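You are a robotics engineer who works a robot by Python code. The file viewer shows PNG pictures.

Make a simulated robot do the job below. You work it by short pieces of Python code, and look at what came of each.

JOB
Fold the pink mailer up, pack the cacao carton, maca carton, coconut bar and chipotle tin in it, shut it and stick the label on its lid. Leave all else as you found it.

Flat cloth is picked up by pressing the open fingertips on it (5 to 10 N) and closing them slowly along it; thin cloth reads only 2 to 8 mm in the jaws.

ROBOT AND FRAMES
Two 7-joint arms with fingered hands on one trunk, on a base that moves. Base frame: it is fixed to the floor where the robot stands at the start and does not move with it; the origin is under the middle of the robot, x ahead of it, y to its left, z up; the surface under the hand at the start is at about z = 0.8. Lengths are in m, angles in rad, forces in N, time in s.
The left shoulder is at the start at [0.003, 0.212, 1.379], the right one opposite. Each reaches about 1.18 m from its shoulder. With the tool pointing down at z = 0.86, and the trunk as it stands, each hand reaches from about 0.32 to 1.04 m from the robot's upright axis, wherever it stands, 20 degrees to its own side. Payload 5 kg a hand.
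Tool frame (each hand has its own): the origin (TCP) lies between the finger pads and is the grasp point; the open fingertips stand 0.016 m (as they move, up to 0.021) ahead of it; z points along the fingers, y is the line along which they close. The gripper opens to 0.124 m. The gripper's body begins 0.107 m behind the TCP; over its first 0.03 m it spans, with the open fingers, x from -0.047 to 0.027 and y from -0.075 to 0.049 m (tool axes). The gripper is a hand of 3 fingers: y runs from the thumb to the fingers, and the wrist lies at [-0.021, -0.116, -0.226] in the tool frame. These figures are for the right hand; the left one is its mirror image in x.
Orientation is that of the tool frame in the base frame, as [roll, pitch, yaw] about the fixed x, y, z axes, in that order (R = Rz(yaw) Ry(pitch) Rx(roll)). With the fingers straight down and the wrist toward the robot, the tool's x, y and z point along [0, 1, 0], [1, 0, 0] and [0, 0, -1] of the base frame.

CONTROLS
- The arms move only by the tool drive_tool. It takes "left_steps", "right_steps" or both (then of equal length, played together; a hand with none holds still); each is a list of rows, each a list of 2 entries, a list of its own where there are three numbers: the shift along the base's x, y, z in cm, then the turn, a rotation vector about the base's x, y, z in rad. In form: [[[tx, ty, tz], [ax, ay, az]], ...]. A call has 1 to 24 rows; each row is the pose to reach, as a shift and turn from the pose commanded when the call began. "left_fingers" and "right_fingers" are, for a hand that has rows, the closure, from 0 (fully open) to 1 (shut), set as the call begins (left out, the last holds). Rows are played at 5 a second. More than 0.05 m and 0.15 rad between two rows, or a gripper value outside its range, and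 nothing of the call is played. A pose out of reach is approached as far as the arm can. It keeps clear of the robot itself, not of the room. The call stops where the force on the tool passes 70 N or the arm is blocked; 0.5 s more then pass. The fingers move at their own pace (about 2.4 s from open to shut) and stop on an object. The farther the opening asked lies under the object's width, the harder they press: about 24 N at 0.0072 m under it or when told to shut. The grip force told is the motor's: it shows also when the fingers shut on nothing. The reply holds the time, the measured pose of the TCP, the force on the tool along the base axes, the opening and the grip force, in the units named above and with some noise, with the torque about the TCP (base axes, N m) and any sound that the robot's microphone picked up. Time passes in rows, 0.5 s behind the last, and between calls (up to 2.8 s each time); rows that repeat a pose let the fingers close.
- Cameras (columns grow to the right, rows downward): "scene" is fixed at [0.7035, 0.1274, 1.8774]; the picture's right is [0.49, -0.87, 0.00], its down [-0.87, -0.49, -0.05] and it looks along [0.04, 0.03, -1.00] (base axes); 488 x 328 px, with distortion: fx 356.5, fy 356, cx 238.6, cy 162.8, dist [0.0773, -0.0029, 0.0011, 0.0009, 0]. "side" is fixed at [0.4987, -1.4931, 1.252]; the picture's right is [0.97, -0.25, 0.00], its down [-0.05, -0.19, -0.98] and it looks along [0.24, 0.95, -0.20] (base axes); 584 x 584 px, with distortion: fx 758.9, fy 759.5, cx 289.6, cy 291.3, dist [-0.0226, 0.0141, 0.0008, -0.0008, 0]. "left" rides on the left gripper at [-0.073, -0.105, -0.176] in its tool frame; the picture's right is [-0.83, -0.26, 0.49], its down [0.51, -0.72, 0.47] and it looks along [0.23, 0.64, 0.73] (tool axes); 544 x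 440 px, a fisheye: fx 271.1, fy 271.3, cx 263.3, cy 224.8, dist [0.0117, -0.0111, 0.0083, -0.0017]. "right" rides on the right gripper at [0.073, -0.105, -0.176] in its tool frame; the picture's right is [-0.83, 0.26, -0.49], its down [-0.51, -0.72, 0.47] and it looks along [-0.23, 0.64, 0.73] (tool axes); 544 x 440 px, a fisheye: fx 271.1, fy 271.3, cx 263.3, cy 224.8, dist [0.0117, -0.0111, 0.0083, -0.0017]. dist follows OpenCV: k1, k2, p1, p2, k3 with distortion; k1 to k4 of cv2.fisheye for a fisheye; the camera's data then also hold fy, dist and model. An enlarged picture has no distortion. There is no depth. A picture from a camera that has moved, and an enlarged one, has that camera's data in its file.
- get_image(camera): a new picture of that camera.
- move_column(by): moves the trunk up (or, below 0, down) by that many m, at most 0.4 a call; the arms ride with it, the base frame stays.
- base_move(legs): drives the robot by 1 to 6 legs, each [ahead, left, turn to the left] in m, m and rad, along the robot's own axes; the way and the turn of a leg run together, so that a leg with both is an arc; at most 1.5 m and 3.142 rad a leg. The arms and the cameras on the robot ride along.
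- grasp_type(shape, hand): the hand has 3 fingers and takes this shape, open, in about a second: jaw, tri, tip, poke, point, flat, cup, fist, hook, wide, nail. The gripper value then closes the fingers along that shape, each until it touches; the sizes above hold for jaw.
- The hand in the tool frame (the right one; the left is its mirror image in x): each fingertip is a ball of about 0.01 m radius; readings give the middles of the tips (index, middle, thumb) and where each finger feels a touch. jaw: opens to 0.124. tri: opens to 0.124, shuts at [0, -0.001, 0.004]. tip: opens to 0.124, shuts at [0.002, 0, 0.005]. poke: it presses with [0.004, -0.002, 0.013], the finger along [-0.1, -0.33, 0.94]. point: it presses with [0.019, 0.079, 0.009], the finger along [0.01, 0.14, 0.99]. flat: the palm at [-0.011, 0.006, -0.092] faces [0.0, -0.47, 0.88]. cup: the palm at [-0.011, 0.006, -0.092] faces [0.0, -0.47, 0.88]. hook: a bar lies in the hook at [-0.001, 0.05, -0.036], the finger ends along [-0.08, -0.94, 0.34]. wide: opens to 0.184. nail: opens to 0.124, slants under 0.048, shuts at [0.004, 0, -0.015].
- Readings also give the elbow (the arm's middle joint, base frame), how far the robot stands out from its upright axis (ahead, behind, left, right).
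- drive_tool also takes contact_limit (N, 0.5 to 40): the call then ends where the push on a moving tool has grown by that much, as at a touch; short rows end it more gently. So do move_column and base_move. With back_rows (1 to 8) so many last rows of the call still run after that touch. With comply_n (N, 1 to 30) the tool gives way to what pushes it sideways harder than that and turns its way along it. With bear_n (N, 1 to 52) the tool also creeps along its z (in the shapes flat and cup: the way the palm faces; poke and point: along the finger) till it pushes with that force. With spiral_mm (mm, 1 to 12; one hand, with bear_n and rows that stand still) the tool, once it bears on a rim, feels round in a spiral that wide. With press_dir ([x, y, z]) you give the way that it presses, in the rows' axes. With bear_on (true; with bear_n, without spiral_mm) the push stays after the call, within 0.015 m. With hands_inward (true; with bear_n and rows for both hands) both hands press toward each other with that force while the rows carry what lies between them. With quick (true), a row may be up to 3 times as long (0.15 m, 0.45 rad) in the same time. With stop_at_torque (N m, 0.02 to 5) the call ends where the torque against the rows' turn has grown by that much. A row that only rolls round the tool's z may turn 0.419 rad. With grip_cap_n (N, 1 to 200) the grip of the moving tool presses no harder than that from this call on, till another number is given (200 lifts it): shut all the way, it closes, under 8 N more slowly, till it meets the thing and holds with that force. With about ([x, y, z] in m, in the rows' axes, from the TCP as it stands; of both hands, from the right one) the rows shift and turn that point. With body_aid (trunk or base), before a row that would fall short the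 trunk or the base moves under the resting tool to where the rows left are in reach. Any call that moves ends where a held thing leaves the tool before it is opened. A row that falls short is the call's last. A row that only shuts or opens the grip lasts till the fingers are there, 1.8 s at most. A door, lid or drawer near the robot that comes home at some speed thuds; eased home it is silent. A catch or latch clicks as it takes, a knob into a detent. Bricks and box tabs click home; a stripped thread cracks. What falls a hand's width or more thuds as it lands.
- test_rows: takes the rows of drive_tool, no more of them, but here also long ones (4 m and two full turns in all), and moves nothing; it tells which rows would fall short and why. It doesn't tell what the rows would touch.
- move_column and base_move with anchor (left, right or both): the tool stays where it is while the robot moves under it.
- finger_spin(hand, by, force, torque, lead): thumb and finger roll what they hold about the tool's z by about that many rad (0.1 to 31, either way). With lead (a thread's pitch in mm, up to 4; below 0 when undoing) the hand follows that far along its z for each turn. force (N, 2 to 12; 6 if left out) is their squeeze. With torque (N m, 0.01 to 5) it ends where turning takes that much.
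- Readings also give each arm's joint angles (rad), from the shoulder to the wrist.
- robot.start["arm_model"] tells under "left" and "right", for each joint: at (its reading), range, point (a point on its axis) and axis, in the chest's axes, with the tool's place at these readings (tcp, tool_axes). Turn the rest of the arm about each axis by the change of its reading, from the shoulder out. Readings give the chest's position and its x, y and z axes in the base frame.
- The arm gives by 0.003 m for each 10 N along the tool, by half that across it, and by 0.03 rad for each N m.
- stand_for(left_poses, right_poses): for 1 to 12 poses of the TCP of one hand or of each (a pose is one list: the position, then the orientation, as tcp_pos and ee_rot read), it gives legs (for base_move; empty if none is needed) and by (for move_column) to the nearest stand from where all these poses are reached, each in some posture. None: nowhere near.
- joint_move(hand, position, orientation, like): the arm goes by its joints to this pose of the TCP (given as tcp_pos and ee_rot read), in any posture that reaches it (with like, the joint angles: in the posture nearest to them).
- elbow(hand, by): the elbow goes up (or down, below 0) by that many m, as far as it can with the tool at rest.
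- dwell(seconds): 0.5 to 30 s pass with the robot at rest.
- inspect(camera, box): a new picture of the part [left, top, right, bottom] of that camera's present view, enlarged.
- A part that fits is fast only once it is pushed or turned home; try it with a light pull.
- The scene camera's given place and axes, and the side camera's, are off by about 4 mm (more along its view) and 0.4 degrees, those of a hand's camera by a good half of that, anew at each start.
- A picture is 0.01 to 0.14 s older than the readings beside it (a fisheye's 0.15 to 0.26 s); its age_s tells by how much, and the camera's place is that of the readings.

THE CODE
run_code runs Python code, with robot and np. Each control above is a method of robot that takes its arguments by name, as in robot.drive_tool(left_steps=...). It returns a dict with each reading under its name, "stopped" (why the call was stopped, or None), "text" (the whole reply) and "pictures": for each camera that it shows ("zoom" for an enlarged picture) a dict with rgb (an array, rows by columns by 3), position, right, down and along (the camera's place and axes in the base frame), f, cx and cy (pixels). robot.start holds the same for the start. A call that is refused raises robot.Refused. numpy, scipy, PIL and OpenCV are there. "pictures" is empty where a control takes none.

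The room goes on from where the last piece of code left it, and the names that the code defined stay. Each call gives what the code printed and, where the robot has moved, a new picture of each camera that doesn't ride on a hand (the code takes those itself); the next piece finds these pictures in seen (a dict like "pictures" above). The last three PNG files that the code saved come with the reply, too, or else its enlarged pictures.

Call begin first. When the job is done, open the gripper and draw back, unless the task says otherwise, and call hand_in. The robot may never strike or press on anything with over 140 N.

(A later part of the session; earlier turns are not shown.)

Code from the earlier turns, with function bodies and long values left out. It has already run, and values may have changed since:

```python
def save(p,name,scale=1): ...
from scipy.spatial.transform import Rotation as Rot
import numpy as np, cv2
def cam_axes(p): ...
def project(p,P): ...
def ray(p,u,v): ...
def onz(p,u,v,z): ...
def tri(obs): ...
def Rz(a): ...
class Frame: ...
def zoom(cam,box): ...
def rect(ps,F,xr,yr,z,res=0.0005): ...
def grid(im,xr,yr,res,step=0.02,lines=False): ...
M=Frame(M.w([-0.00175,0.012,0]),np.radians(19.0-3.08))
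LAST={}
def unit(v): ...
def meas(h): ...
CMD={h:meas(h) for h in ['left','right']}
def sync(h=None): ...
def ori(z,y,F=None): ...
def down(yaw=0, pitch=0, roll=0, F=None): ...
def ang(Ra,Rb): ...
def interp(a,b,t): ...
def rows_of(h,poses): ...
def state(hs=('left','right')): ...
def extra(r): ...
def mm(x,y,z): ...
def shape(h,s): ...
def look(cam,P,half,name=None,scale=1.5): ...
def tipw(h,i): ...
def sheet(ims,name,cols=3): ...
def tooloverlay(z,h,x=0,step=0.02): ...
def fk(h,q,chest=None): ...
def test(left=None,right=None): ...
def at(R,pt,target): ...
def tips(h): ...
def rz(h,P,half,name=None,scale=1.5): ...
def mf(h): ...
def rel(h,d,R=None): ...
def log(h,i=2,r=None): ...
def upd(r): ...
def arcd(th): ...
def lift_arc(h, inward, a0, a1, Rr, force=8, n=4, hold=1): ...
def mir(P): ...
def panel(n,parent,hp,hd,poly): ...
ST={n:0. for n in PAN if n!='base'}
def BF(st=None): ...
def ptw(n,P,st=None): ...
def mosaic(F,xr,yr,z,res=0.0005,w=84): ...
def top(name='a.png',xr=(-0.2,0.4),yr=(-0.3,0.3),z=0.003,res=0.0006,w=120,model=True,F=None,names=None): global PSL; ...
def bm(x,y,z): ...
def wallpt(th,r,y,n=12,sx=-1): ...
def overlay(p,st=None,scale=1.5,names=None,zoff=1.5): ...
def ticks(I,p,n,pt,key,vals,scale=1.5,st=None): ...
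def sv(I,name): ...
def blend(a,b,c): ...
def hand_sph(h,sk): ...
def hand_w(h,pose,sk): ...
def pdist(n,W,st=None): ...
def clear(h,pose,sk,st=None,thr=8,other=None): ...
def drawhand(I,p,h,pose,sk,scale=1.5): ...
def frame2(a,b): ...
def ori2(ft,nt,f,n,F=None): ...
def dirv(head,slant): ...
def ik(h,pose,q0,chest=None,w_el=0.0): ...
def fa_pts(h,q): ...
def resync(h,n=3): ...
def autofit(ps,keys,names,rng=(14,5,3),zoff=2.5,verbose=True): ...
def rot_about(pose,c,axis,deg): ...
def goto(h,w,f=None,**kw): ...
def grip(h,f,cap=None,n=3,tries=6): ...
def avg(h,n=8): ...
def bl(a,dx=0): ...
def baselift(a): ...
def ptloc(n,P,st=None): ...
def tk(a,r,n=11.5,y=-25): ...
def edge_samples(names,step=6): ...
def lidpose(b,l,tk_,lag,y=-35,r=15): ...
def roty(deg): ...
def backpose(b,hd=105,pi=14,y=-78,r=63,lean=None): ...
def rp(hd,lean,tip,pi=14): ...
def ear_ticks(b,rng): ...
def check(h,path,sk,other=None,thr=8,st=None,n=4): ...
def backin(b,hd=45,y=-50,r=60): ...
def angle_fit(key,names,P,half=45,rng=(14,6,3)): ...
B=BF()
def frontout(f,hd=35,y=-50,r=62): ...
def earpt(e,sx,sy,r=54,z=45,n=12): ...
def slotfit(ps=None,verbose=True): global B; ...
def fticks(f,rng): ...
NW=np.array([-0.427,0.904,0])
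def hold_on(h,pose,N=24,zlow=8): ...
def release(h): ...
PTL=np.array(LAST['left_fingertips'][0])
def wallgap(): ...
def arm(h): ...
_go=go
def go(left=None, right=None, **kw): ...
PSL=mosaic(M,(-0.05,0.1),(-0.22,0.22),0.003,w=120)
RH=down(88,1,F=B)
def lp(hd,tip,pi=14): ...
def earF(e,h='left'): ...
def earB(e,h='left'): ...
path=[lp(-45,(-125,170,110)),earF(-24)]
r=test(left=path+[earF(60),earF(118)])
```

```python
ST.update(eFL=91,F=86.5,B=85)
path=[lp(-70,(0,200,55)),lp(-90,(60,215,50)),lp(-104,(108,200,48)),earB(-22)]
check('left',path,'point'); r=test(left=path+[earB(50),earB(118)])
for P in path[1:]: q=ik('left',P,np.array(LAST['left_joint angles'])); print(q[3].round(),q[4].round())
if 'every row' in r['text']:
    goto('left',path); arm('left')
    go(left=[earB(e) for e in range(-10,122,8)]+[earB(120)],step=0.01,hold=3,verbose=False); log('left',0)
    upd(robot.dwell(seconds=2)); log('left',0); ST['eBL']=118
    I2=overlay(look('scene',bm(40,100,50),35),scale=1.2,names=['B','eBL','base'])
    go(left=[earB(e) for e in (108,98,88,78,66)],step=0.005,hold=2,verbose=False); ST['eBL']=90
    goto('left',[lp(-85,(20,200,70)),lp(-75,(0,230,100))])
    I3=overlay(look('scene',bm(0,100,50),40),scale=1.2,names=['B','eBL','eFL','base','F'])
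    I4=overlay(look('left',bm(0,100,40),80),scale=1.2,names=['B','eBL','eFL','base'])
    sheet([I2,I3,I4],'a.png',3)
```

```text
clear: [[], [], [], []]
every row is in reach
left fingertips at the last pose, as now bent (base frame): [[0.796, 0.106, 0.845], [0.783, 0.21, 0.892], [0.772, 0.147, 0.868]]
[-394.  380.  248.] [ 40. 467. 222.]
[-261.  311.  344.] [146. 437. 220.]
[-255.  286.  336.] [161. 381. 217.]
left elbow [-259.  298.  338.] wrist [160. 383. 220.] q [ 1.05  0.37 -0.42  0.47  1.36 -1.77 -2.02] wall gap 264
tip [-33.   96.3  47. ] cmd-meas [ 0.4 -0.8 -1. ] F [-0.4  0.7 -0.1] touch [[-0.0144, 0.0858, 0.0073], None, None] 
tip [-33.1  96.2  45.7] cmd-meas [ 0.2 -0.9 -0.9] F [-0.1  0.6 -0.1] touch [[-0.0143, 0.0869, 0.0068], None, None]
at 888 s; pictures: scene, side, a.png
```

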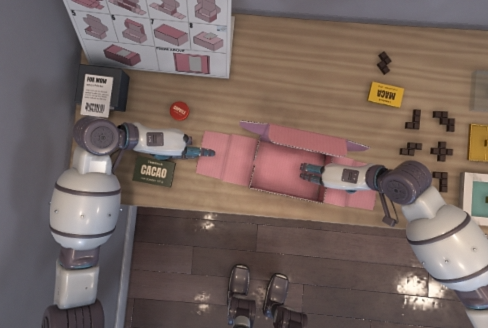

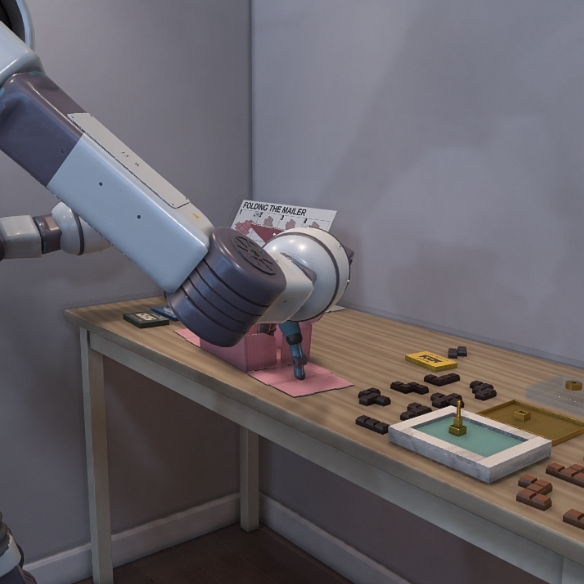

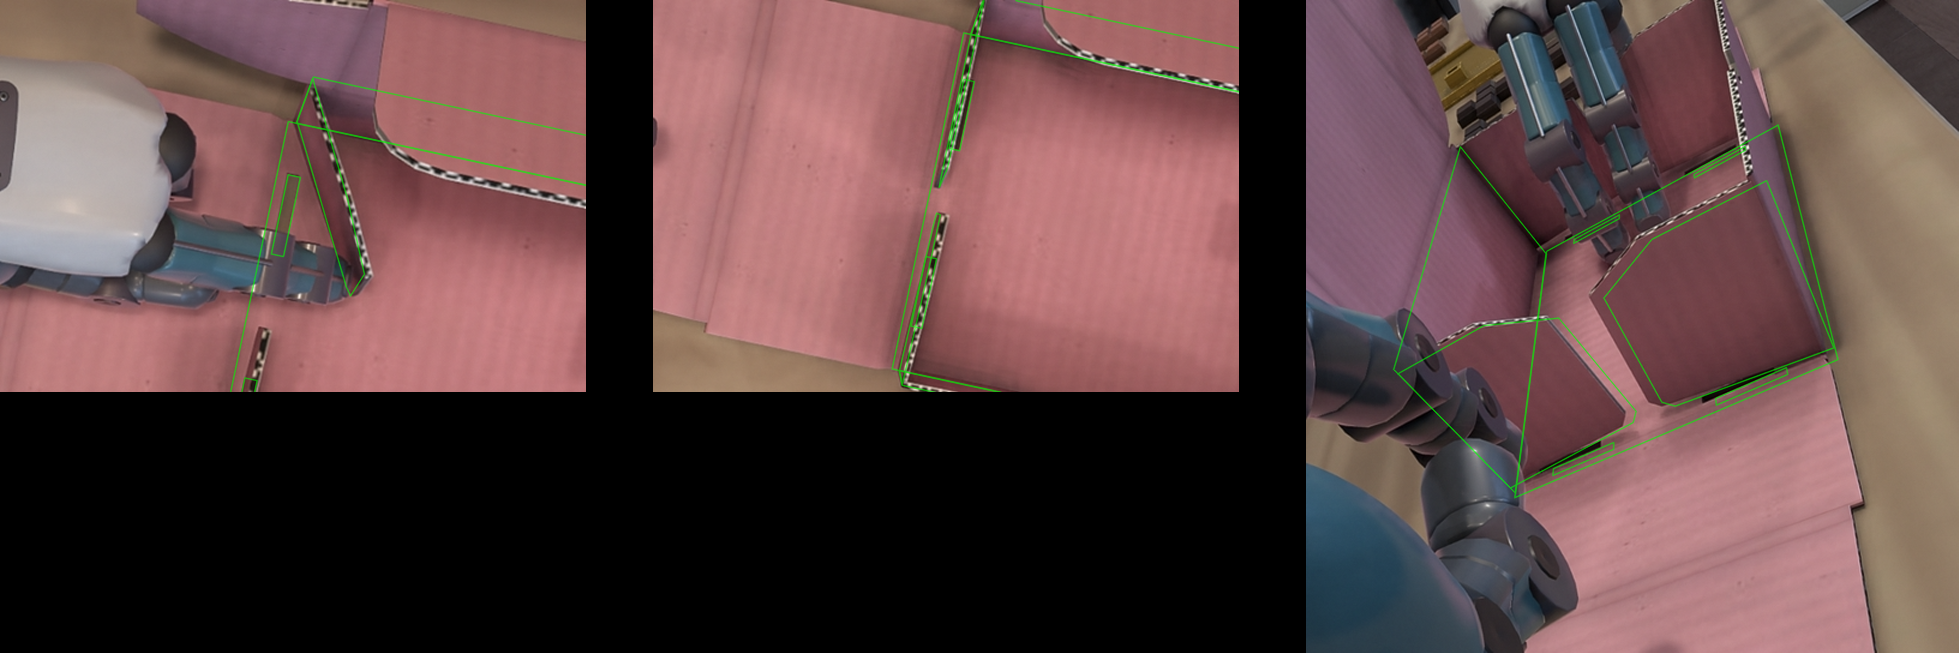

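```python
ST.update(eBL=90,eFL=91,F=87.5,B=85)
goto('left',[lp(-55,(-60,240,130)),lp(-40,(-150,260,150))]); arm('left')
def drag(h,tx,ty,tyaw,N=8,n=12):
    resync(h); B0=BF(); P=CMD[h]; w=[]
    for t in np.linspace(0,1,n+1)[1:]:
        s=dict(ST,x=ST['x']+(tx-ST['x'])*t,y=ST['y']+(ty-ST['y'])*t,yaw=ST['yaw']+(tyaw-ST['yaw'])*t); Bt=BF(s)
        w.append((Bt.w(B0.l(P[0])),Bt.R@B0.R.T@P[1]))
    r=_go(**{h:w},bear_n=N,hold=1,verbose=False); log(h); ST.update(x=tx,y=ty,yaw=tyaw)
go(right=(None,None),hold=8,bear_n=8,verbose=False); log('right')
drag('right',-99,2,5.2)
slotfit()
top('b.png',xr=(-0.27,0.12),yr=(-0.4,0.4),w=130,res=0.0007)
```

```text
left elbow [-797.  407.  214.] wrist [-368.  446.  321.] q [-0.37  0.56  0.52  2.19  1.31 -1.19 -0.74] wall gap 85
tip [ -46.9 -177.3   13.8] cmd-meas [0. 0. 0.] F [-0.   0.3 10. ] touch [None, [-0.0115, 0.0749, 0.0153], [0.0063, -0.077, 0.0123]] 
tip [ -84.2 -185.    12.6] cmd-meas [0. 0. 0.] F [3.7 0.2 9. ] touch [None, [-0.0109, 0.0764, 0.0146], [0.0066, -0.076, 0.0122]] 
slots: too few 0
at 914 s; pictures: scene, side, b.png
```

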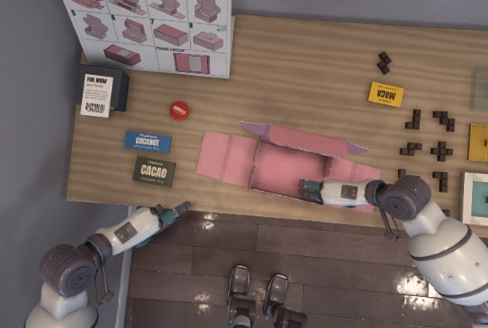

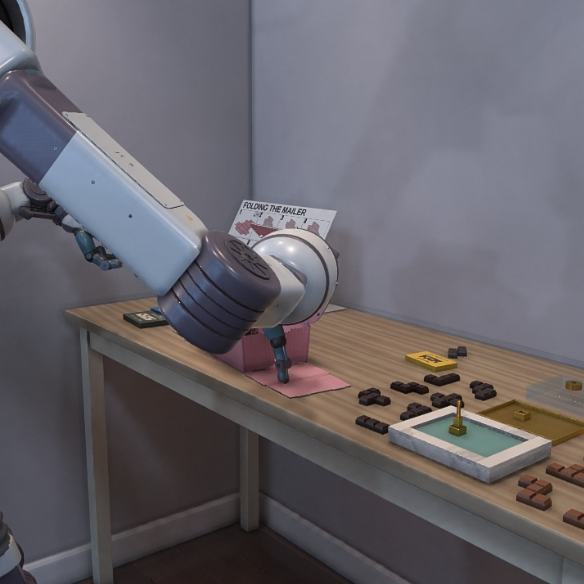

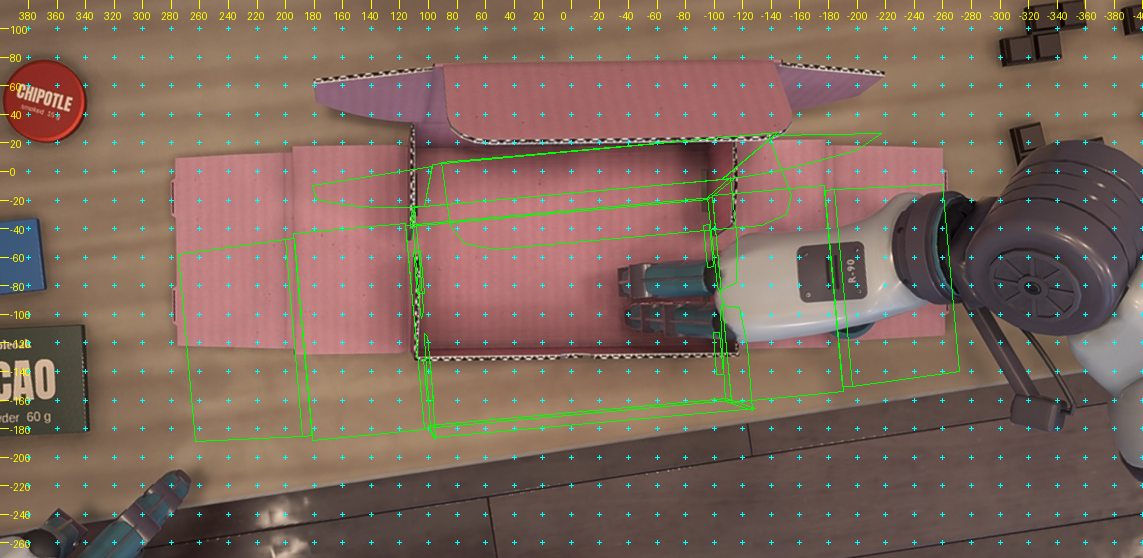

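```python
ST.update(x=-53,y=8,yaw=0.3); B=BF()
release('right'); goto('right',[rel('right',[8,0,100]),(bm(-90,-120,150),down(45,F=B))]); grip('right',0.65)
PSL=mosaic(M,(-0.14,0.03),(-0.28,0.29),0.003,w=110); autofit(PSL,['x','y','yaw'],['IL','SL','IR','SR']); B=BF()
goto('right',[(bm(-72,-10,125),down(0,F=B))]); goto('right',(bm(-72,-10,54),down(0,F=B)),step=0.015)
grip('right',1.0,cap=20); log('right')
def carry(h,tx,ty,tyaw,n=12,dz=1.5):
    resync(h); B0=BF(); P=CMD[h]; w=[]
    for t in np.linspace(0,1,n+1)[1:]:
        s=dict(ST,x=ST['x']+(tx-ST['x'])*t,y=ST['y']+(ty-ST['y'])*t,yaw=ST['yaw']+(tyaw-ST['yaw'])*t); Bt=BF(s)
        w.append((Bt.w(B0.l(P[0]))+[0,0,dz/1000*(t<1)],Bt.R@B0.R.T@P[1]))
    r=_go(**{h:w},hold=1,verbose=False); log(h); ST.update(x=tx,y=ty,yaw=tyaw)
carry('right',-149,-2,9.0,n=16); B=BF()
top('b.png',xr=(-0.27,0.12),yr=(-0.4,0.4),w=130,res=0.0007)
```

```text
right grip 0.0435 0.0 [[0.0088, 0.0308, 0.0052], [-0.0166, 0.0322, 0.0039], [-0.0004, -0.0323, 0.0047]] None
fit {'x': -52.55, 'y': 8.08, 'yaw': 0.75} n 136 med 0.25
right grip 0.0 19.9 [[0.0089, 0.0074, 0.0058], [-0.0152, 0.0083, 0.0049], [0.0002, -0.009, 0.0029]] [[0.0087, 0.0009, 0.0055], [-0.0155, 0.0009, 0.0052], [0.0002, -0.0026, 0.0033]]
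tip [-133.2   -3.8   51.7] cmd-meas [-0.3  1.  -0.6] F [0.5 0.1 0.9] touch [[0.0087, 0.0009, 0.0055], [-0.0155, 0.0009, 0.0052], [0.0002, -0.0026, 0.0033]] 
tip [-228.3  -25.5   50.7] cmd-meas [-0.  -0.  -0.4] F [-0.1 -0.9  0.8] touch [[0.0073, 0.0012, 0.005], [-0.0145, 0.0025, 0.0029], [0.0001, -0.0017, 0.0033]]
at 943 s; pictures: scene, side, b.png
```

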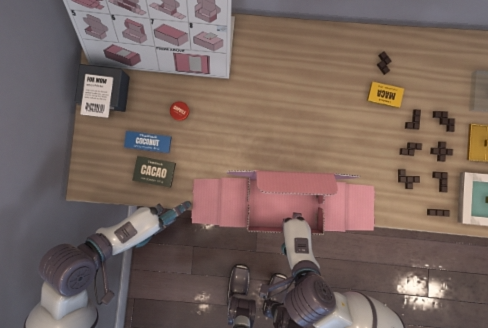

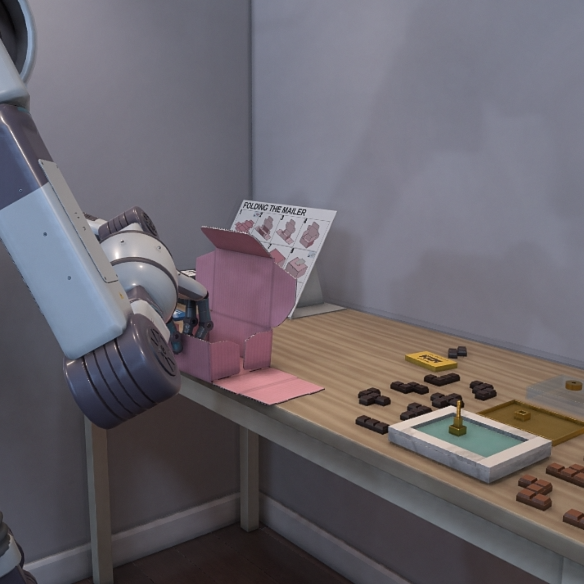

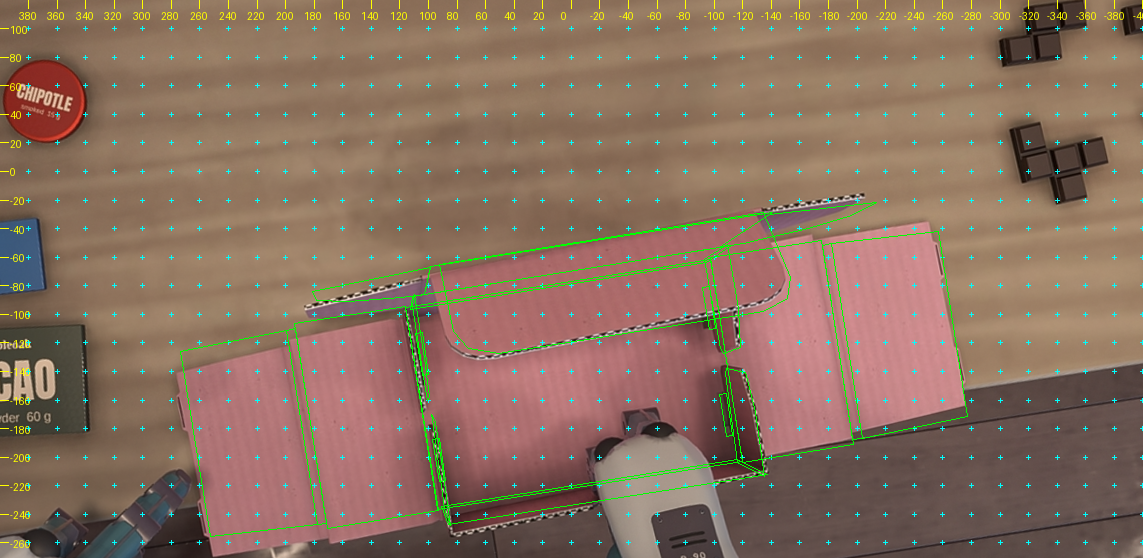

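```python
ST.update(x=-151.5,y=0,yaw=11.2); autofit(PSL,['x','y','yaw'],['IL','SL','IR','SR'])
carry('right',ST['x']-4,ST['y'],ST['yaw']-2.0,n=5,dz=0.5); B=BF()
grip('right',0.65,cap=200); goto('right',[rel('right',[0,0,70]),(bm(-110,-200,140),down(15,15,F=B))])
grip('right',0.0); shape('right','nail'); grip('right',0.58); TH=np.array(LAST['right_fingertips'][2])
PSL=mosaic(M,(-0.28,-0.02),(-0.3,0.3),0.003,w=110); autofit(PSL,['x','y','yaw'],['IL','SL','IR','SR']); B=BF()
top('b.png',xr=(-0.13,0.13),yr=(-0.3,0.3),w=110,res=0.0005,F=B)
```

```text
fit {'x': -151.93, 'y': 1.13, 'yaw': 11.36} n 96 med 0.26
tip [-230.3  -22.6   51.5] cmd-meas [-1.6 -1.2 -0.5] F [0.7 0.7 0.1] touch [[0.007, 0.0006, 0.0061], [-0.0164, 0.0018, 0.0042], [-0.0003, -0.0021, 0.0032]] 
right grip 0.0426 0.1 [[0.0084, 0.0313, 0.0043], [-0.0161, 0.0313, 0.0049], [-0.0002, -0.0318, 0.0028]] None
right grip 0.1218 0.0 [[0.0092, 0.0715, 0.0036], [-0.0161, 0.0721, 0.0047], [-0.0004, -0.0721, 0.0014]] None
  > stops so far: 1
right nail [[-0.0006, 0.0716, 0.0029], [-0.0138, -0.0034, -0.0552], [-0.0004, -0.0721, 0.0014]] 0.1242
right grip 0.0522 0.1 [[0.0023, 0.0358, -0.011], [-0.0124, -0.0043, -0.0571], [0.0028, -0.0363, -0.0136]] None
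fit {'x': -155.75, 'y': 0.61, 'yaw': 10.52} n 76 med 0.26
at 960 s; pictures: scene, side, b.png
```

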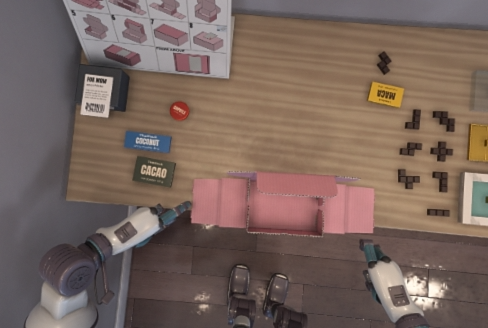

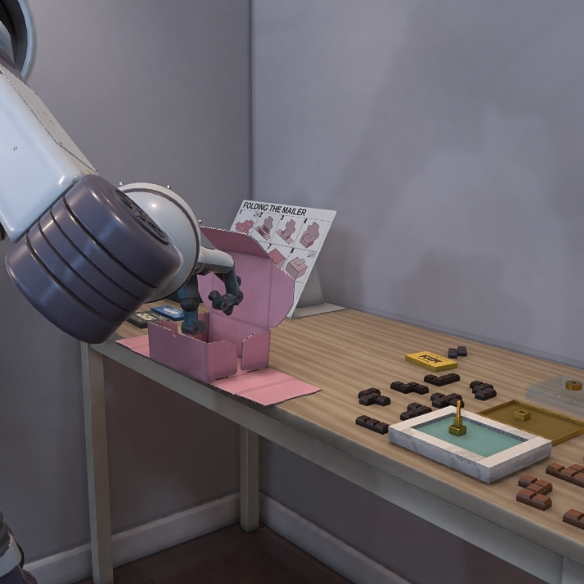

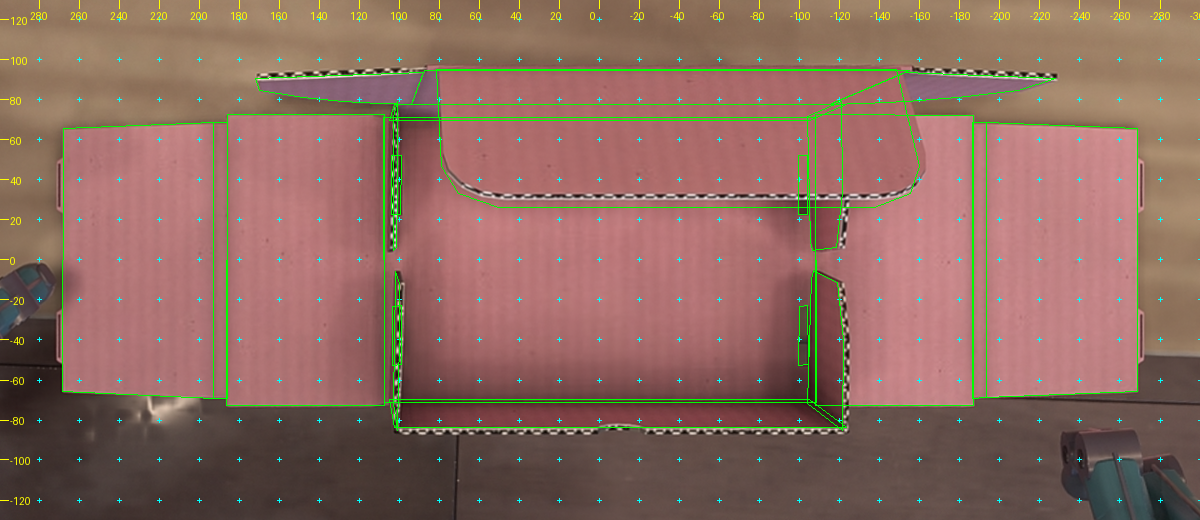

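```python
ST.update(F=86,B=84.5,tuck=49)
shape('left','jaw'); grip('left',0.0)
LH=down(-88,0,F=B); path=[(bm(-30,190,150),down(-70,F=B)),(bm(10,104,115),LH),(bm(10,104,34),LH)]; check('left',path,'jaw0'); goto('left',path[:2]); arm('left')
hold_on('left',path[2],N=28); arm('left')
def sidept(th,r,x,n=12,sy=-1):
    t=np.radians(th); return bm(x,sy*(108+r*np.cos(t)+n*np.sin(t)),1.5+r*np.sin(t)-n*np.cos(t))
def thumbside(th,x=-60,r=64):
    return at(down(22,24,F=B),TH,sidept(th,r,x))
q=np.array(LAST['right_joint angles'])
for th in (-5,0,20,45,70,90):
    P=thumbside(th); q,ep,er,el,wr=ik('right',P,q); print(th,q.round(2),round(ep,1),el.round(),wr.round(),clear('right',P,'nail.55',dict(ST,SR=max(th,0)),other=('left',meas('left'),'jaw0')))
path=[thumbside(40,-105),thumbside(-5,-95),thumbside(-5)]; check('right',path,'nail.55'); r=test(right=path+[thumbside(45),thumbside(90)])
```

```text
> stops so far: 1
left jaw [[-0.0093, 0.0727, 0.0037], [0.0149, 0.0671, 0.0051], [-0.0024, -0.0632, 0.0046]] 0.1144
left grip 0.117 0.0 [[-0.0093, 0.0727, 0.0037], [0.0154, 0.0714, 0.0042], [-0.0001, -0.0724, 0.0021]] None
clear: [[], [], [['table:m3 20']]]
left elbow [-543.  417.  202.] wrist [-169.  224.  341.] q [ 0.28  0.64 -0.27  2.07  1.18 -1.49 -0.75] wall gap 117
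left tips M [[-157.4, 31.1, 14.0], [-133.8, 38.2, 12.7], [-179.3, 174.8, 11.1]]
[None, [0.0108, 0.0737, 0.0161], [-0.0001, -0.073, 0.0103]]
left elbow [-578.  398.  182.] wrist [-173.  229.  238.] q [ 0.19  0.6  -0.3   1.92  1.13 -1.33 -0.93] wall gap 129
-5 [ 0.26  0.85 -0.93  2.03 -0.17 -0.5   0.91] 0.0 [-567. -626.  248.] [-305. -284.  145.] ['SR:i3 -3', 'TR:t2 7', 'table:t2 -31']
0 [ 0.27  0.86 -0.93  2.04 -0.16 -0.51  0.91] 0.0 [-566. -629.  251.] [-304. -285.  151.] ['SR:t2 2', 'TR:t3 5', 'IR:t2 7', 'table:t2 -26']
20 [ 0.29  0.88 -0.94  2.08 -0.13 -0.54  0.9 ] 0.0 [-560. -636.  261.] [-304. -285.  173.] ['SR:t2 4', 'TR:m2 6', 'IR:t2 8', 'table:t2 -3']
45 [ 0.32  0.89 -0.95  2.14 -0.09 -0.61  0.89] 0.0 [-551. -638.  266.] [-306. -275.  200.] ['SR:m2 2', 'TR:m2 -1', 'IR:m2 -2', 'table:t2 23']
70 [ 0.34  0.86 -0.96  2.18 -0.08 -0.67  0.87] 0.0 [-542. -630.  259.] [-310. -255.  219.] ['SR:t3 4', 'TR:m2 -1', 'IR:m2 -12']
90 [ 0.36  0.82 -0.98  2.2  -0.08 -0.73  0.86] 0.0 [-536. -617.  248.] [-314. -234.  227.] ['eFR:t3 5', 'SR:t3 2', 'TR:i3 3', 'IR:m1 -12']
clear: [[['table:t2 18']], [['table:t2 6'], ['table:t2 -7'], ['table:t2 -19'], ['SR:i3 -3', 'table:t2 -31']], [['SR:i3 -3', 'table:t2 -31'], ['SR:i3 -3', 'table:t2 -31'], ['SR:i3 -3', 'table:t2 -31'], ['SR:i3 -3', 'TR:t2 7', 'table:t2 -31']]]
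every row is in reach
right fingertips at the last pose, as now bent (base frame): [[0.75, -0.105, 0.894], [0.724, -0.156, 0.92], [0.705, -0.154, 0.866]]
at 986 s; pictures: scene, side
```

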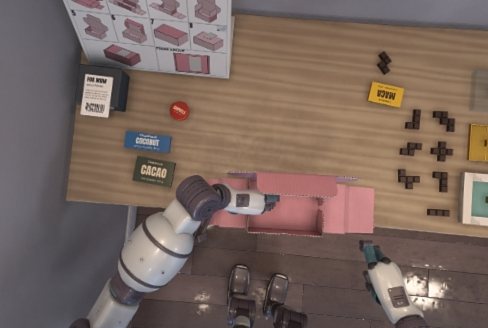

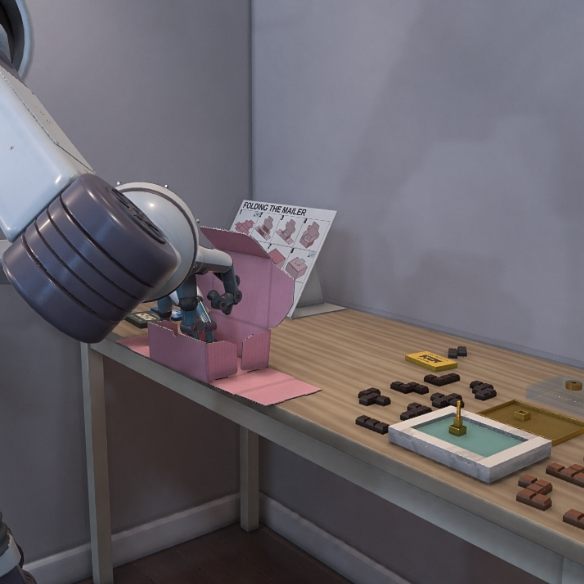

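```python
def rotx(deg): return Rot.from_rotvec(B.wv([1,0,0])*np.radians(deg)).as_matrix()
def thumbside(th,x=-60,r=63,sy=-1,pt=None):
    return at(rotx(sy*0.42*max(th,0))@down(-sy*24,28,F=B),TH if pt is None else pt,sidept(th,r,x,sy=sy))
q=np.array(LAST['right_joint angles']); 
for th in (-4,0,20,45,70,88):
    P=thumbside(th); q,ep,er,el,wr=ik('right',P,q); print(th,q.round(2),round(ep,1),el.round(),wr.round(),clear('right',P,'nail.55',dict(ST,SR=max(th,0)),other=('left',meas('left'),'jaw0')))
path=[thumbside(25,-110),thumbside(-4,-98),thumbside(-4)]; r=test(right=path+[thumbside(45),thumbside(88)])
goto('right',path[:2],step=0.02); arm('right')
look('side',bm(-60,-175,10),40,'a.png')
```

```text
-4 [ 0.2   0.84 -0.87  2.01 -0.24 -0.4   0.92] 0.0 [-585. -623.  243.] [-310. -294.  135.] ['SR:i3 3', 'TR:t2 8', 'table:t2 -32']
0 [ 0.21  0.85 -0.88  2.02 -0.23 -0.4   0.92] 0.0 [-584. -626.  245.] [-310. -295.  139.] ['SR:t2 3', 'TR:t2 6', 'IR:t2 8', 'table:t2 -28']
20 [ 0.27  0.86 -0.94  2.1  -0.2  -0.59  0.81] 0.0 [-563. -629.  253.] [-314. -272.  173.] ['SR:t2 4', 'TR:t2 7', 'table:t2 -4']
45 [ 0.35  0.82 -1.01  2.18 -0.19 -0.82  0.66] 0.0 [-538. -616.  246.] [-321. -232.  209.] ['eBR:i2 -1', 'SR:t3 5', 'TR:m2 7', 'IR:m2 8']
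70 [ 0.41  0.74 -1.08  2.21 -0.23 -1.06  0.5 ] 0.0 [-513. -585.  226.] [-331. -181.  232.] ['eFR:i3 2', 'eBR:i3 -2', 'SR:m2 4', 'TR:m2 2', 'IR:m2 2']
88 [ 0.44  0.66 -1.13  2.21 -0.28 -1.21  0.4 ] 0.0 [-496. -553.  208.] [-338. -140.  238.] ['eFR:m2 7', 'SR:m2 4', 'TR:m2 -1', 'IR:m2 -3']
every row is in reach
right fingertips at the last pose, as now bent (base frame): [[0.741, -0.094, 0.875], [0.707, -0.13, 0.915], [0.706, -0.156, 0.865]]
right elbow [-611. -637.  253.] wrist [-346. -302.  135.] q [ 0.13  0.88 -0.86  2.07 -0.36 -0.4   1.02]
at 995 s; pictures: scene, side, a.png
```

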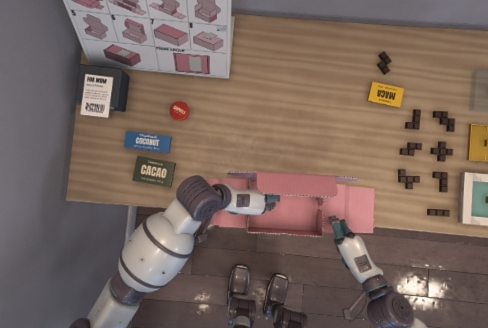

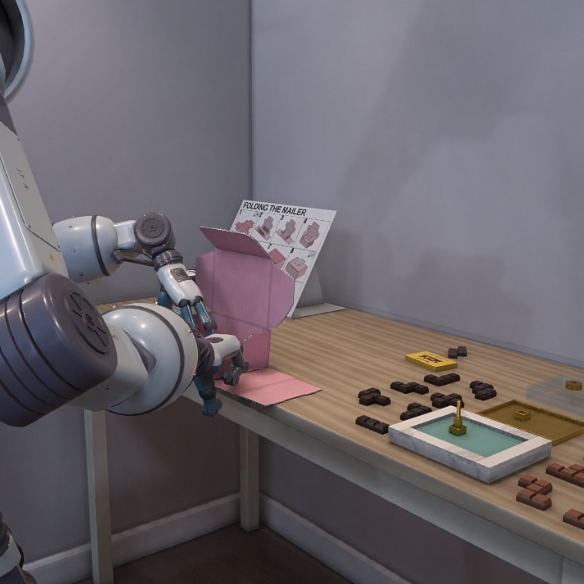

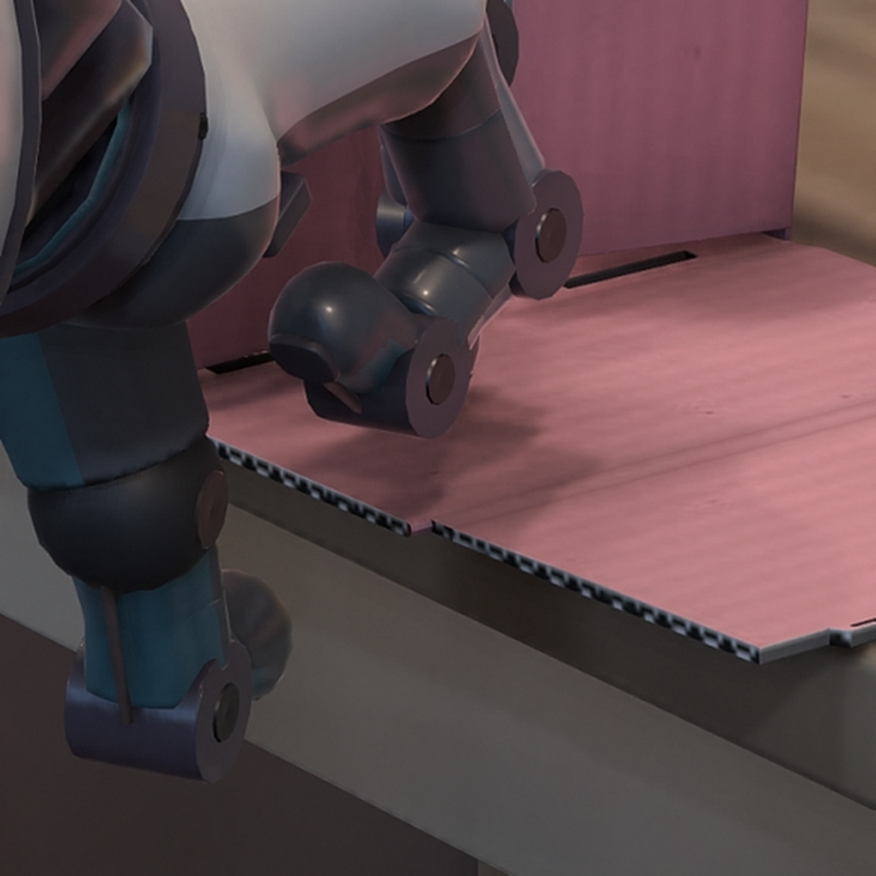

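```python
def minclear(h,pose,sk,st,names,skip=()):
    W,r,t=hand_w(h,pose,sk); m=np.array([x not in skip for x in t]); return min((pdist(n,W[m],st)[0]-r[m]).min() for n in names)
names=['SR','TR','IR','eFR','eBR','F','dR']
import itertools
for th in (20,45,60,75,88):
    res=[]
    for hd,pi,ro in itertools.product((15,25,35,45),(28,36,44),(0,10,20,30,40)):
        P=at(rotx(-ro)@down(hd,pi,F=B),TH,sidept(th,63,-59)); s=dict(ST,SR=th)
        res.append((round(min(minclear('right',P,'nail.55',s,names,skip=('t3','t2')),minclear('right',P,'nail.55',s,names,skip=('t3',))+8),1),hd,pi,ro))
    res.sort(reverse=True); print(th,res[:8])
```

```text
20 [(np.float64(16.8), 25, 44, 10), (np.float64(16.4), 15, 44, 10), (np.float64(15.9), 35, 44, 0), (np.float64(15.4), 15, 44, 20), (np.float64(14.3), 25, 44, 0), (np.float64(13.9), 35, 36, 0), (np.float64(13.6), 25, 36, 10), (np.float64(13.4), 15, 36, 10)]
45 [(np.float64(10.6), 15, 44, 20), (np.float64(9.2), 15, 44, 30), (np.float64(8.2), 15, 36, 20), (np.float64(8.1), 35, 44, 10), (np.float64(8.0), 25, 44, 20), (np.float64(7.9), 25, 44, 10), (np.float64(6.5), 25, 36, 10), (np.float64(6.1), 25, 36, 20)]
60 [(np.float64(8.1), 15, 44, 30), (np.float64(5.9), 15, 36, 30), (np.float64(5.2), 35, 44, 20), (np.float64(5.2), 25, 44, 20), (np.float64(4.2), 25, 36, 20), (np.float64(3.6), 45, 44, 30), (np.float64(3.6), 45, 44, 20), (np.float64(3.1), 25, 44, 30)]
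75 [(np.float64(7.2), 25, 44, 40), (np.float64(5.5), 35, 36, 30), (np.float64(5.3), 15, 44, 40), (np.float64(4.8), 25, 36, 40), (np.float64(3.6), 35, 44, 40), (np.float64(3.4), 15, 36, 40), (np.float64(3.2), 35, 28, 30), (np.float64(3.0), 35, 44, 30)]
88 [(np.float64(3.8), 35, 36, 40), (np.float64(3.6), 35, 28, 40), (np.float64(0.3), 35, 44, 40), (np.float64(0.1), 25, 44, 40), (np.float64(0.0), 25, 36, 40), (np.float64(-0.3), 45, 28, 40), (np.float64(-1.1), 25, 28, 40), (np.float64(-2.6), 45, 36, 40)]
at 995 s; pictures: none, as the robot has not moved
```

```python
def thumbside(th,x=-59.5,r=63,sy=-1,pt=None):
    t=max(th,0); hd=np.interp(t,[0,55,75,90],[20,18,25,33]); pi=np.interp(t,[0,20,90],[34,42,42]); ro=np.interp(t,[0,20,45,60,75,90],[0,8,21,29,39,46])
    return at(rotx(sy*ro)@down(-sy*hd,pi,F=B),TH if pt is None else pt,sidept(th,r,x,sy=sy))
print([round(minclear('right',thumbside(th),'nail.55',dict(ST,SR=max(th,0)),names,skip=('t3','t2')),1) for th in range(-4,92,10)])
r=test(right=[thumbside(-4,-98),thumbside(-4),thumbside(20),thumbside(45),thumbside(70),thumbside(88)])
if 'every row' in r['text']:
    goto('right',thumbside(-4,-95)); go(right=thumbside(-4),step=0.005,contact_limit=4,verbose=False); log('right')
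    ims=[look('side',bm(-60,-175,10),40)]; prev=-4
    for a in (15,40,65):
        go(right=[thumbside(t) for t in np.linspace(prev,a,6)[1:]],step=0.008,hold=2,verbose=False); prev=a; log('right'); ST['SR']=a
        ims.append(overlay(look('side',bm(-20,-175,50),70),scale=1,names=['SR','IR']))
    sheet(ims,'a.png',2); print(LAST['left_touch'])
```

```text
[np.float64(10.1), np.float64(15.1), np.float64(15.6), np.float64(14.6), np.float64(12.9), np.float64(10.9), np.float64(7.7), np.float64(5.7), np.float64(6.6), np.float64(5.9)]
every row is in reach
right fingertips at the last pose, as now bent (base frame): [[0.725, -0.089, 0.877], [0.698, -0.132, 0.914], [0.706, -0.158, 0.864]]
tip [-183.4 -179.6  -13.4] cmd-meas [ 0.5  2.5 -0.9] F [ 0.9  0.1 -0.2] touch None 
tip [-183.5 -183.3    5. ] cmd-meas [0.5 2.9 0.5] F [-0.1  0.2 -1.4] touch [None, None, [0.003, -0.0312, -0.0201]] 
tip [-185.  -173.8   31.9] cmd-meas [0.7 1.1 0.4] F [ 0.6 -0.2 -2. ] touch [None, None, [0.0054, -0.0303, -0.0193]] 
tip [-188.6 -157.1   52.6] cmd-meas [0.8 2.6 0.7] F [ 0.5 -1.1 -1.7] touch [None, None, [0.0074, -0.0303, -0.0171]] 
[None, [0.0096, 0.0751, 0.0152], [-0.0065, -0.0798, 0.011]]
at 1014 s; pictures: scene, side, a.png
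```

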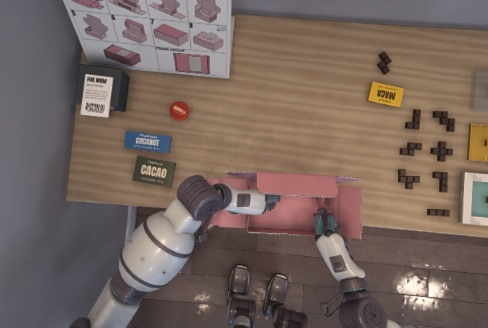

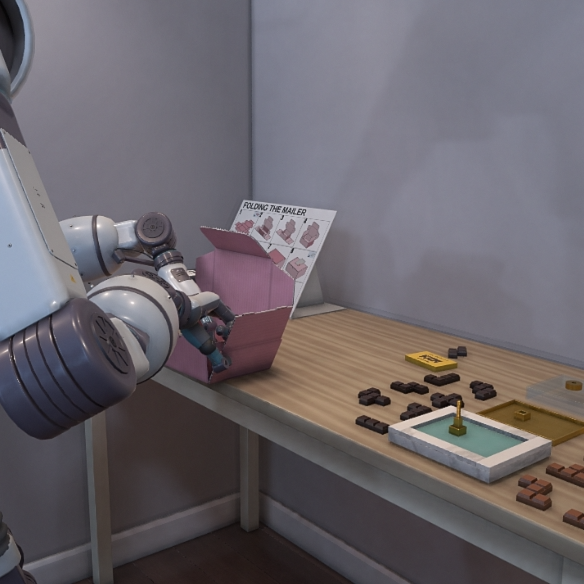

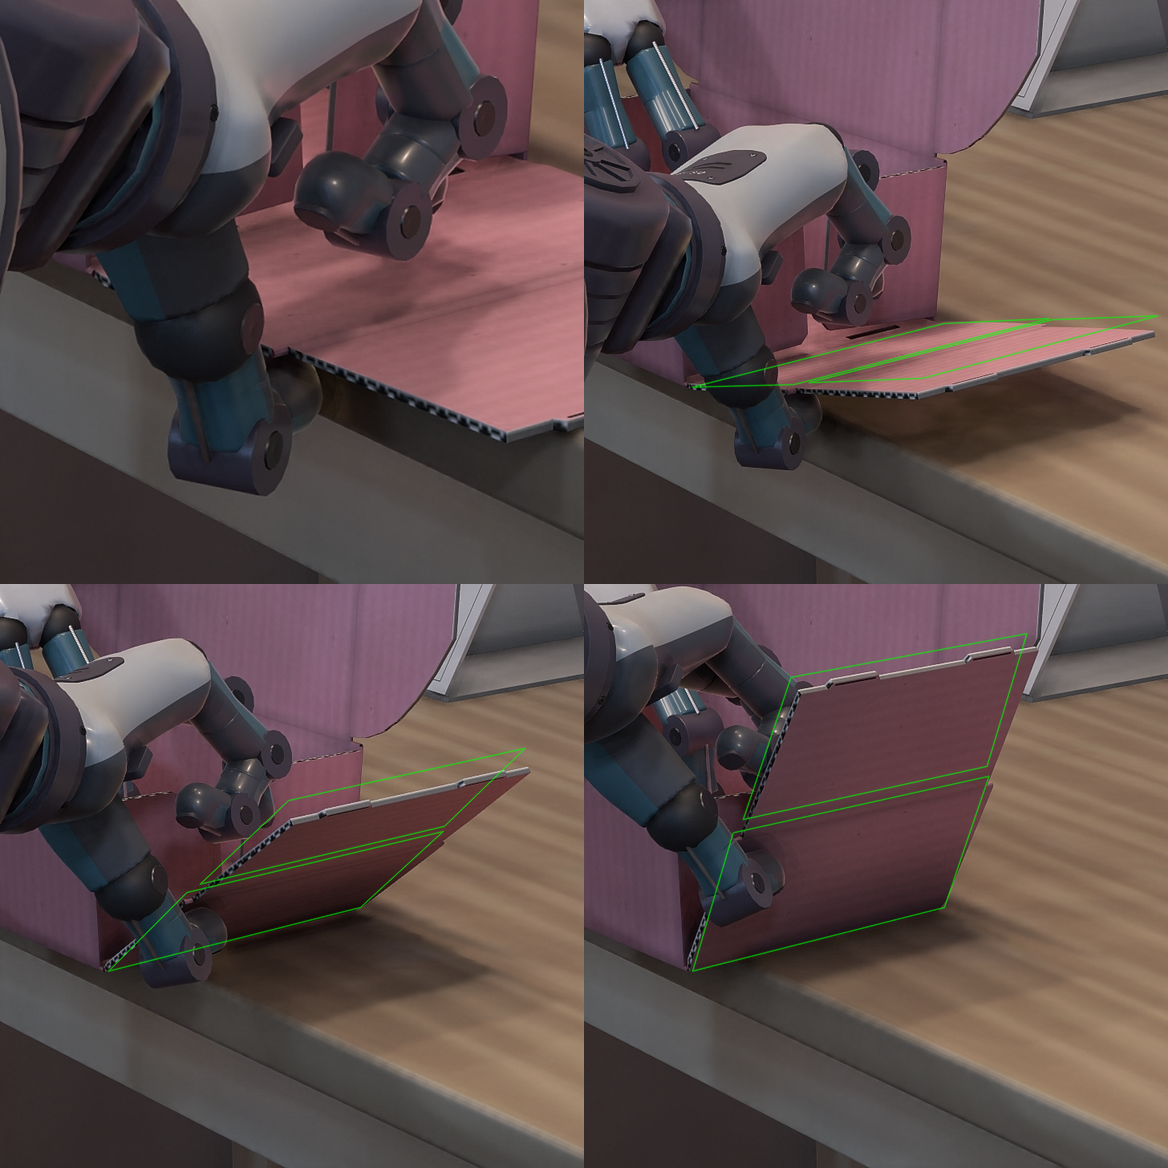

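```python
ims=[]; prev=65
for a in (80,88,93,96):
    go(right=[thumbside(t) for t in np.linspace(prev,a,4)[1:]],step=0.006,hold=3,verbose=False); prev=a; log('right'); ST['SR']=a-4
    if np.linalg.norm(mf('right'))>4.5: break
upd(robot.dwell(seconds=8)); log('right')
ims.append(overlay(look('side',bm(-20,-130,70),70),scale=1,names=['SR','IR']))
ims.append(overlay(look('scene',bm(0,-110,80),40),scale=1.2,names=['SR','IR','F','B']))
ims.append(overlay(look('left',bm(0,-100,60),100),scale=1,names=['SR','IR']))
sheet(ims,'a.png',3); print(LAST['left_touch'])
```

```text
tip [-191.1 -141.    62.1] cmd-meas [-0.   1.9 -1.1] F [ 0.2 -1.3 -1.1] touch [None, None, [0.0071, -0.0296, -0.0178]] 
tip [-191.8 -133.9   64.1] cmd-meas [ 0.6  2.7 -0.4] F [ 0.3 -1.  -0.3] touch [None, None, [0.0077, -0.0287, -0.0154]] 
tip [-193.  -127.    65.4] cmd-meas [ 0.1  1.3 -1.6] F [ 0.3 -1.1 -0.4] touch [None, None, [0.0074, -0.0292, -0.016]] 
tip [-194.2 -126.9   66.7] cmd-meas [ 0.2  3.4 -1.5] F [ 0.3 -3.1 -0.6] touch [None, None, [0.007, -0.0316, -0.0151]] 
tip [-193.4 -126.6   67.1] cmd-meas [ 0.   3.9 -1.5] F [ 0.1 -5.6 -0.8] touch [None, None, [0.0074, -0.0298, -0.0149]] 
[None, [0.0103, 0.0748, 0.0149], [-0.006, -0.0798, 0.0102]]
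at 1035 s; pictures: scene, side, a.png
```

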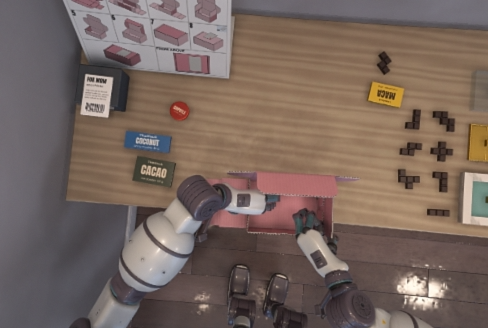

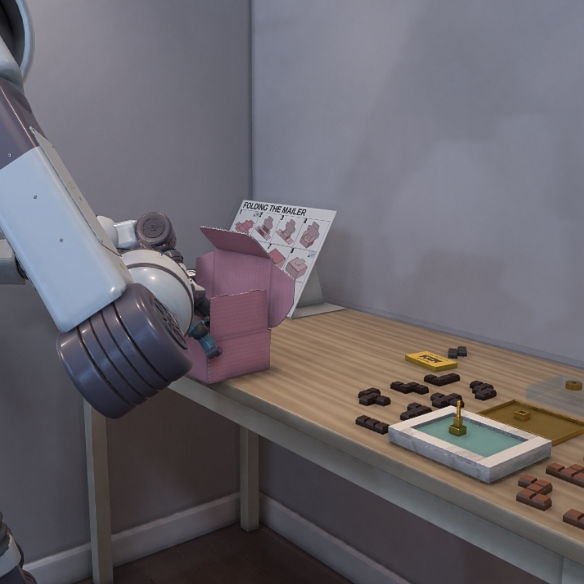

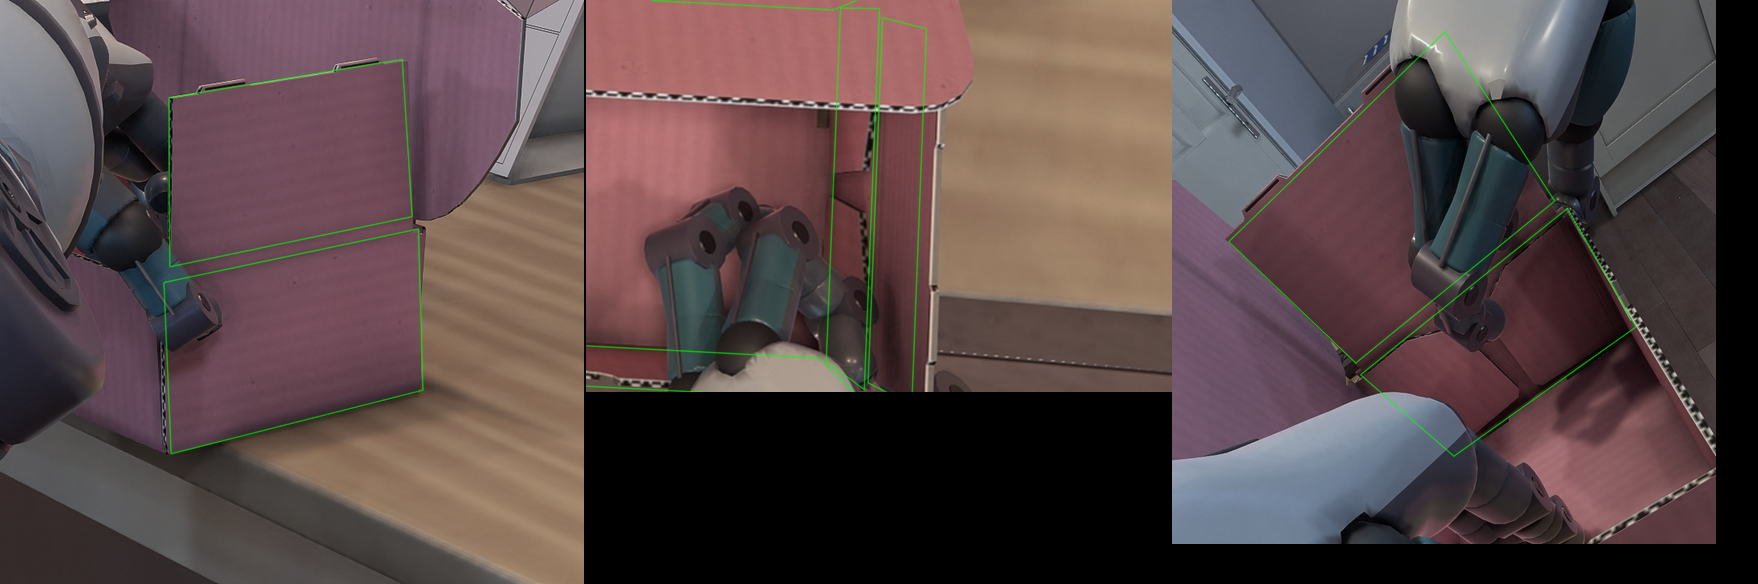

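```python
go(right=[thumbside(t) for t in (88,80,72,64,58)],step=0.005,hold=2,verbose=False); log('right')
go(right=[thumbside(58,-85),(thumbside(58,-150)[0]+[0,0,0.03],thumbside(58)[1])],step=0.01,verbose=False)
goto('right',[(bm(-170,-230,150),down(30,20,F=B))]); grip('right',0.0); shape('right','jaw')
ST['SR']=68
z=look('scene',bm(0,-130,60),50); I=overlay(z,scale=2,names=['SR','IR','F','B','base','eFR','eBR']); ticks(I,z,'IR',(-60,-268.5),'SR',range(55,90,5),scale=2); sv(I,'a.png')
for c in (0.2,0.4,0.5,0.6,0.7,0.8,0.9,1.0): grip('right',c)
grip('right',0.4)
```

```text
tip [-187.1 -161.5   49.6] cmd-meas [ 0.4  1.3 -1. ] F [ 0.6 -0.2 -0.1] touch None 
right grip 0.1166 0.0 [[-0.0002, 0.0704, 0.0039], [-0.0124, -0.0043, -0.0571], [0.0003, -0.0721, 0.0017]] None
  > left_still pressing with: 28
  > left_touch: [-, [0.0103, 0.0753, 0.0149], [-0.0049, -0.0797, 0.0112]]
  > stops so far: 1
right jaw [[0.0094, 0.0712, 0.0042], [-0.0151, 0.0671, 0.0052], [0.0003, -0.0721, 0.0017]] 0.114
right grip 0.0965 0.0 [[0.0088, 0.0588, 0.0056], [-0.0152, 0.0598, 0.0039], [-0.0001, -0.0599, 0.0032]] None
right grip 0.0734 0.1 [[0.0078, 0.0457, 0.0047], [-0.0157, 0.0485, 0.0044], [0.0011, -0.0483, 0.0034]] None
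right grip 0.0618 0.1 [[0.0082, 0.04, 0.0049], [-0.0152, 0.041, 0.0045], [-0.0004, -0.0419, 0.0026]] None
right grip 0.0483 0.0 [[0.0074, 0.034, 0.0044], [-0.0153, 0.0351, 0.0037], [0.0001, -0.036, 0.004]] None
right grip 0.0387 0.0 [[0.0074, 0.0276, 0.0048], [-0.0158, 0.0284, 0.004], [-0.0004, -0.0298, 0.0023]] None
right grip 0.0254 0.1 [[0.0079, 0.0218, 0.0057], [-0.0161, 0.0222, 0.0048], [0.001, -0.023, 0.0034]] None
right grip 0.0106 0.0 [[0.0082, 0.0168, 0.0064], [-0.0168, 0.0163, 0.0047], [-0.0004, -0.0167, 0.0045]] None
right grip 0.0 23.7 [[0.0083, 0.0055, 0.0056], [-0.0159, 0.0029, 0.0024], [-0.0012, -0.0036, 0.0026]] None
right grip 0.074 0.1 [[0.0079, 0.0466, 0.0057], [-0.0149, 0.0465, 0.0055], [0.0002, -0.0487, 0.0038]] None
at 1088 s; pictures: scene, side, a.png
```

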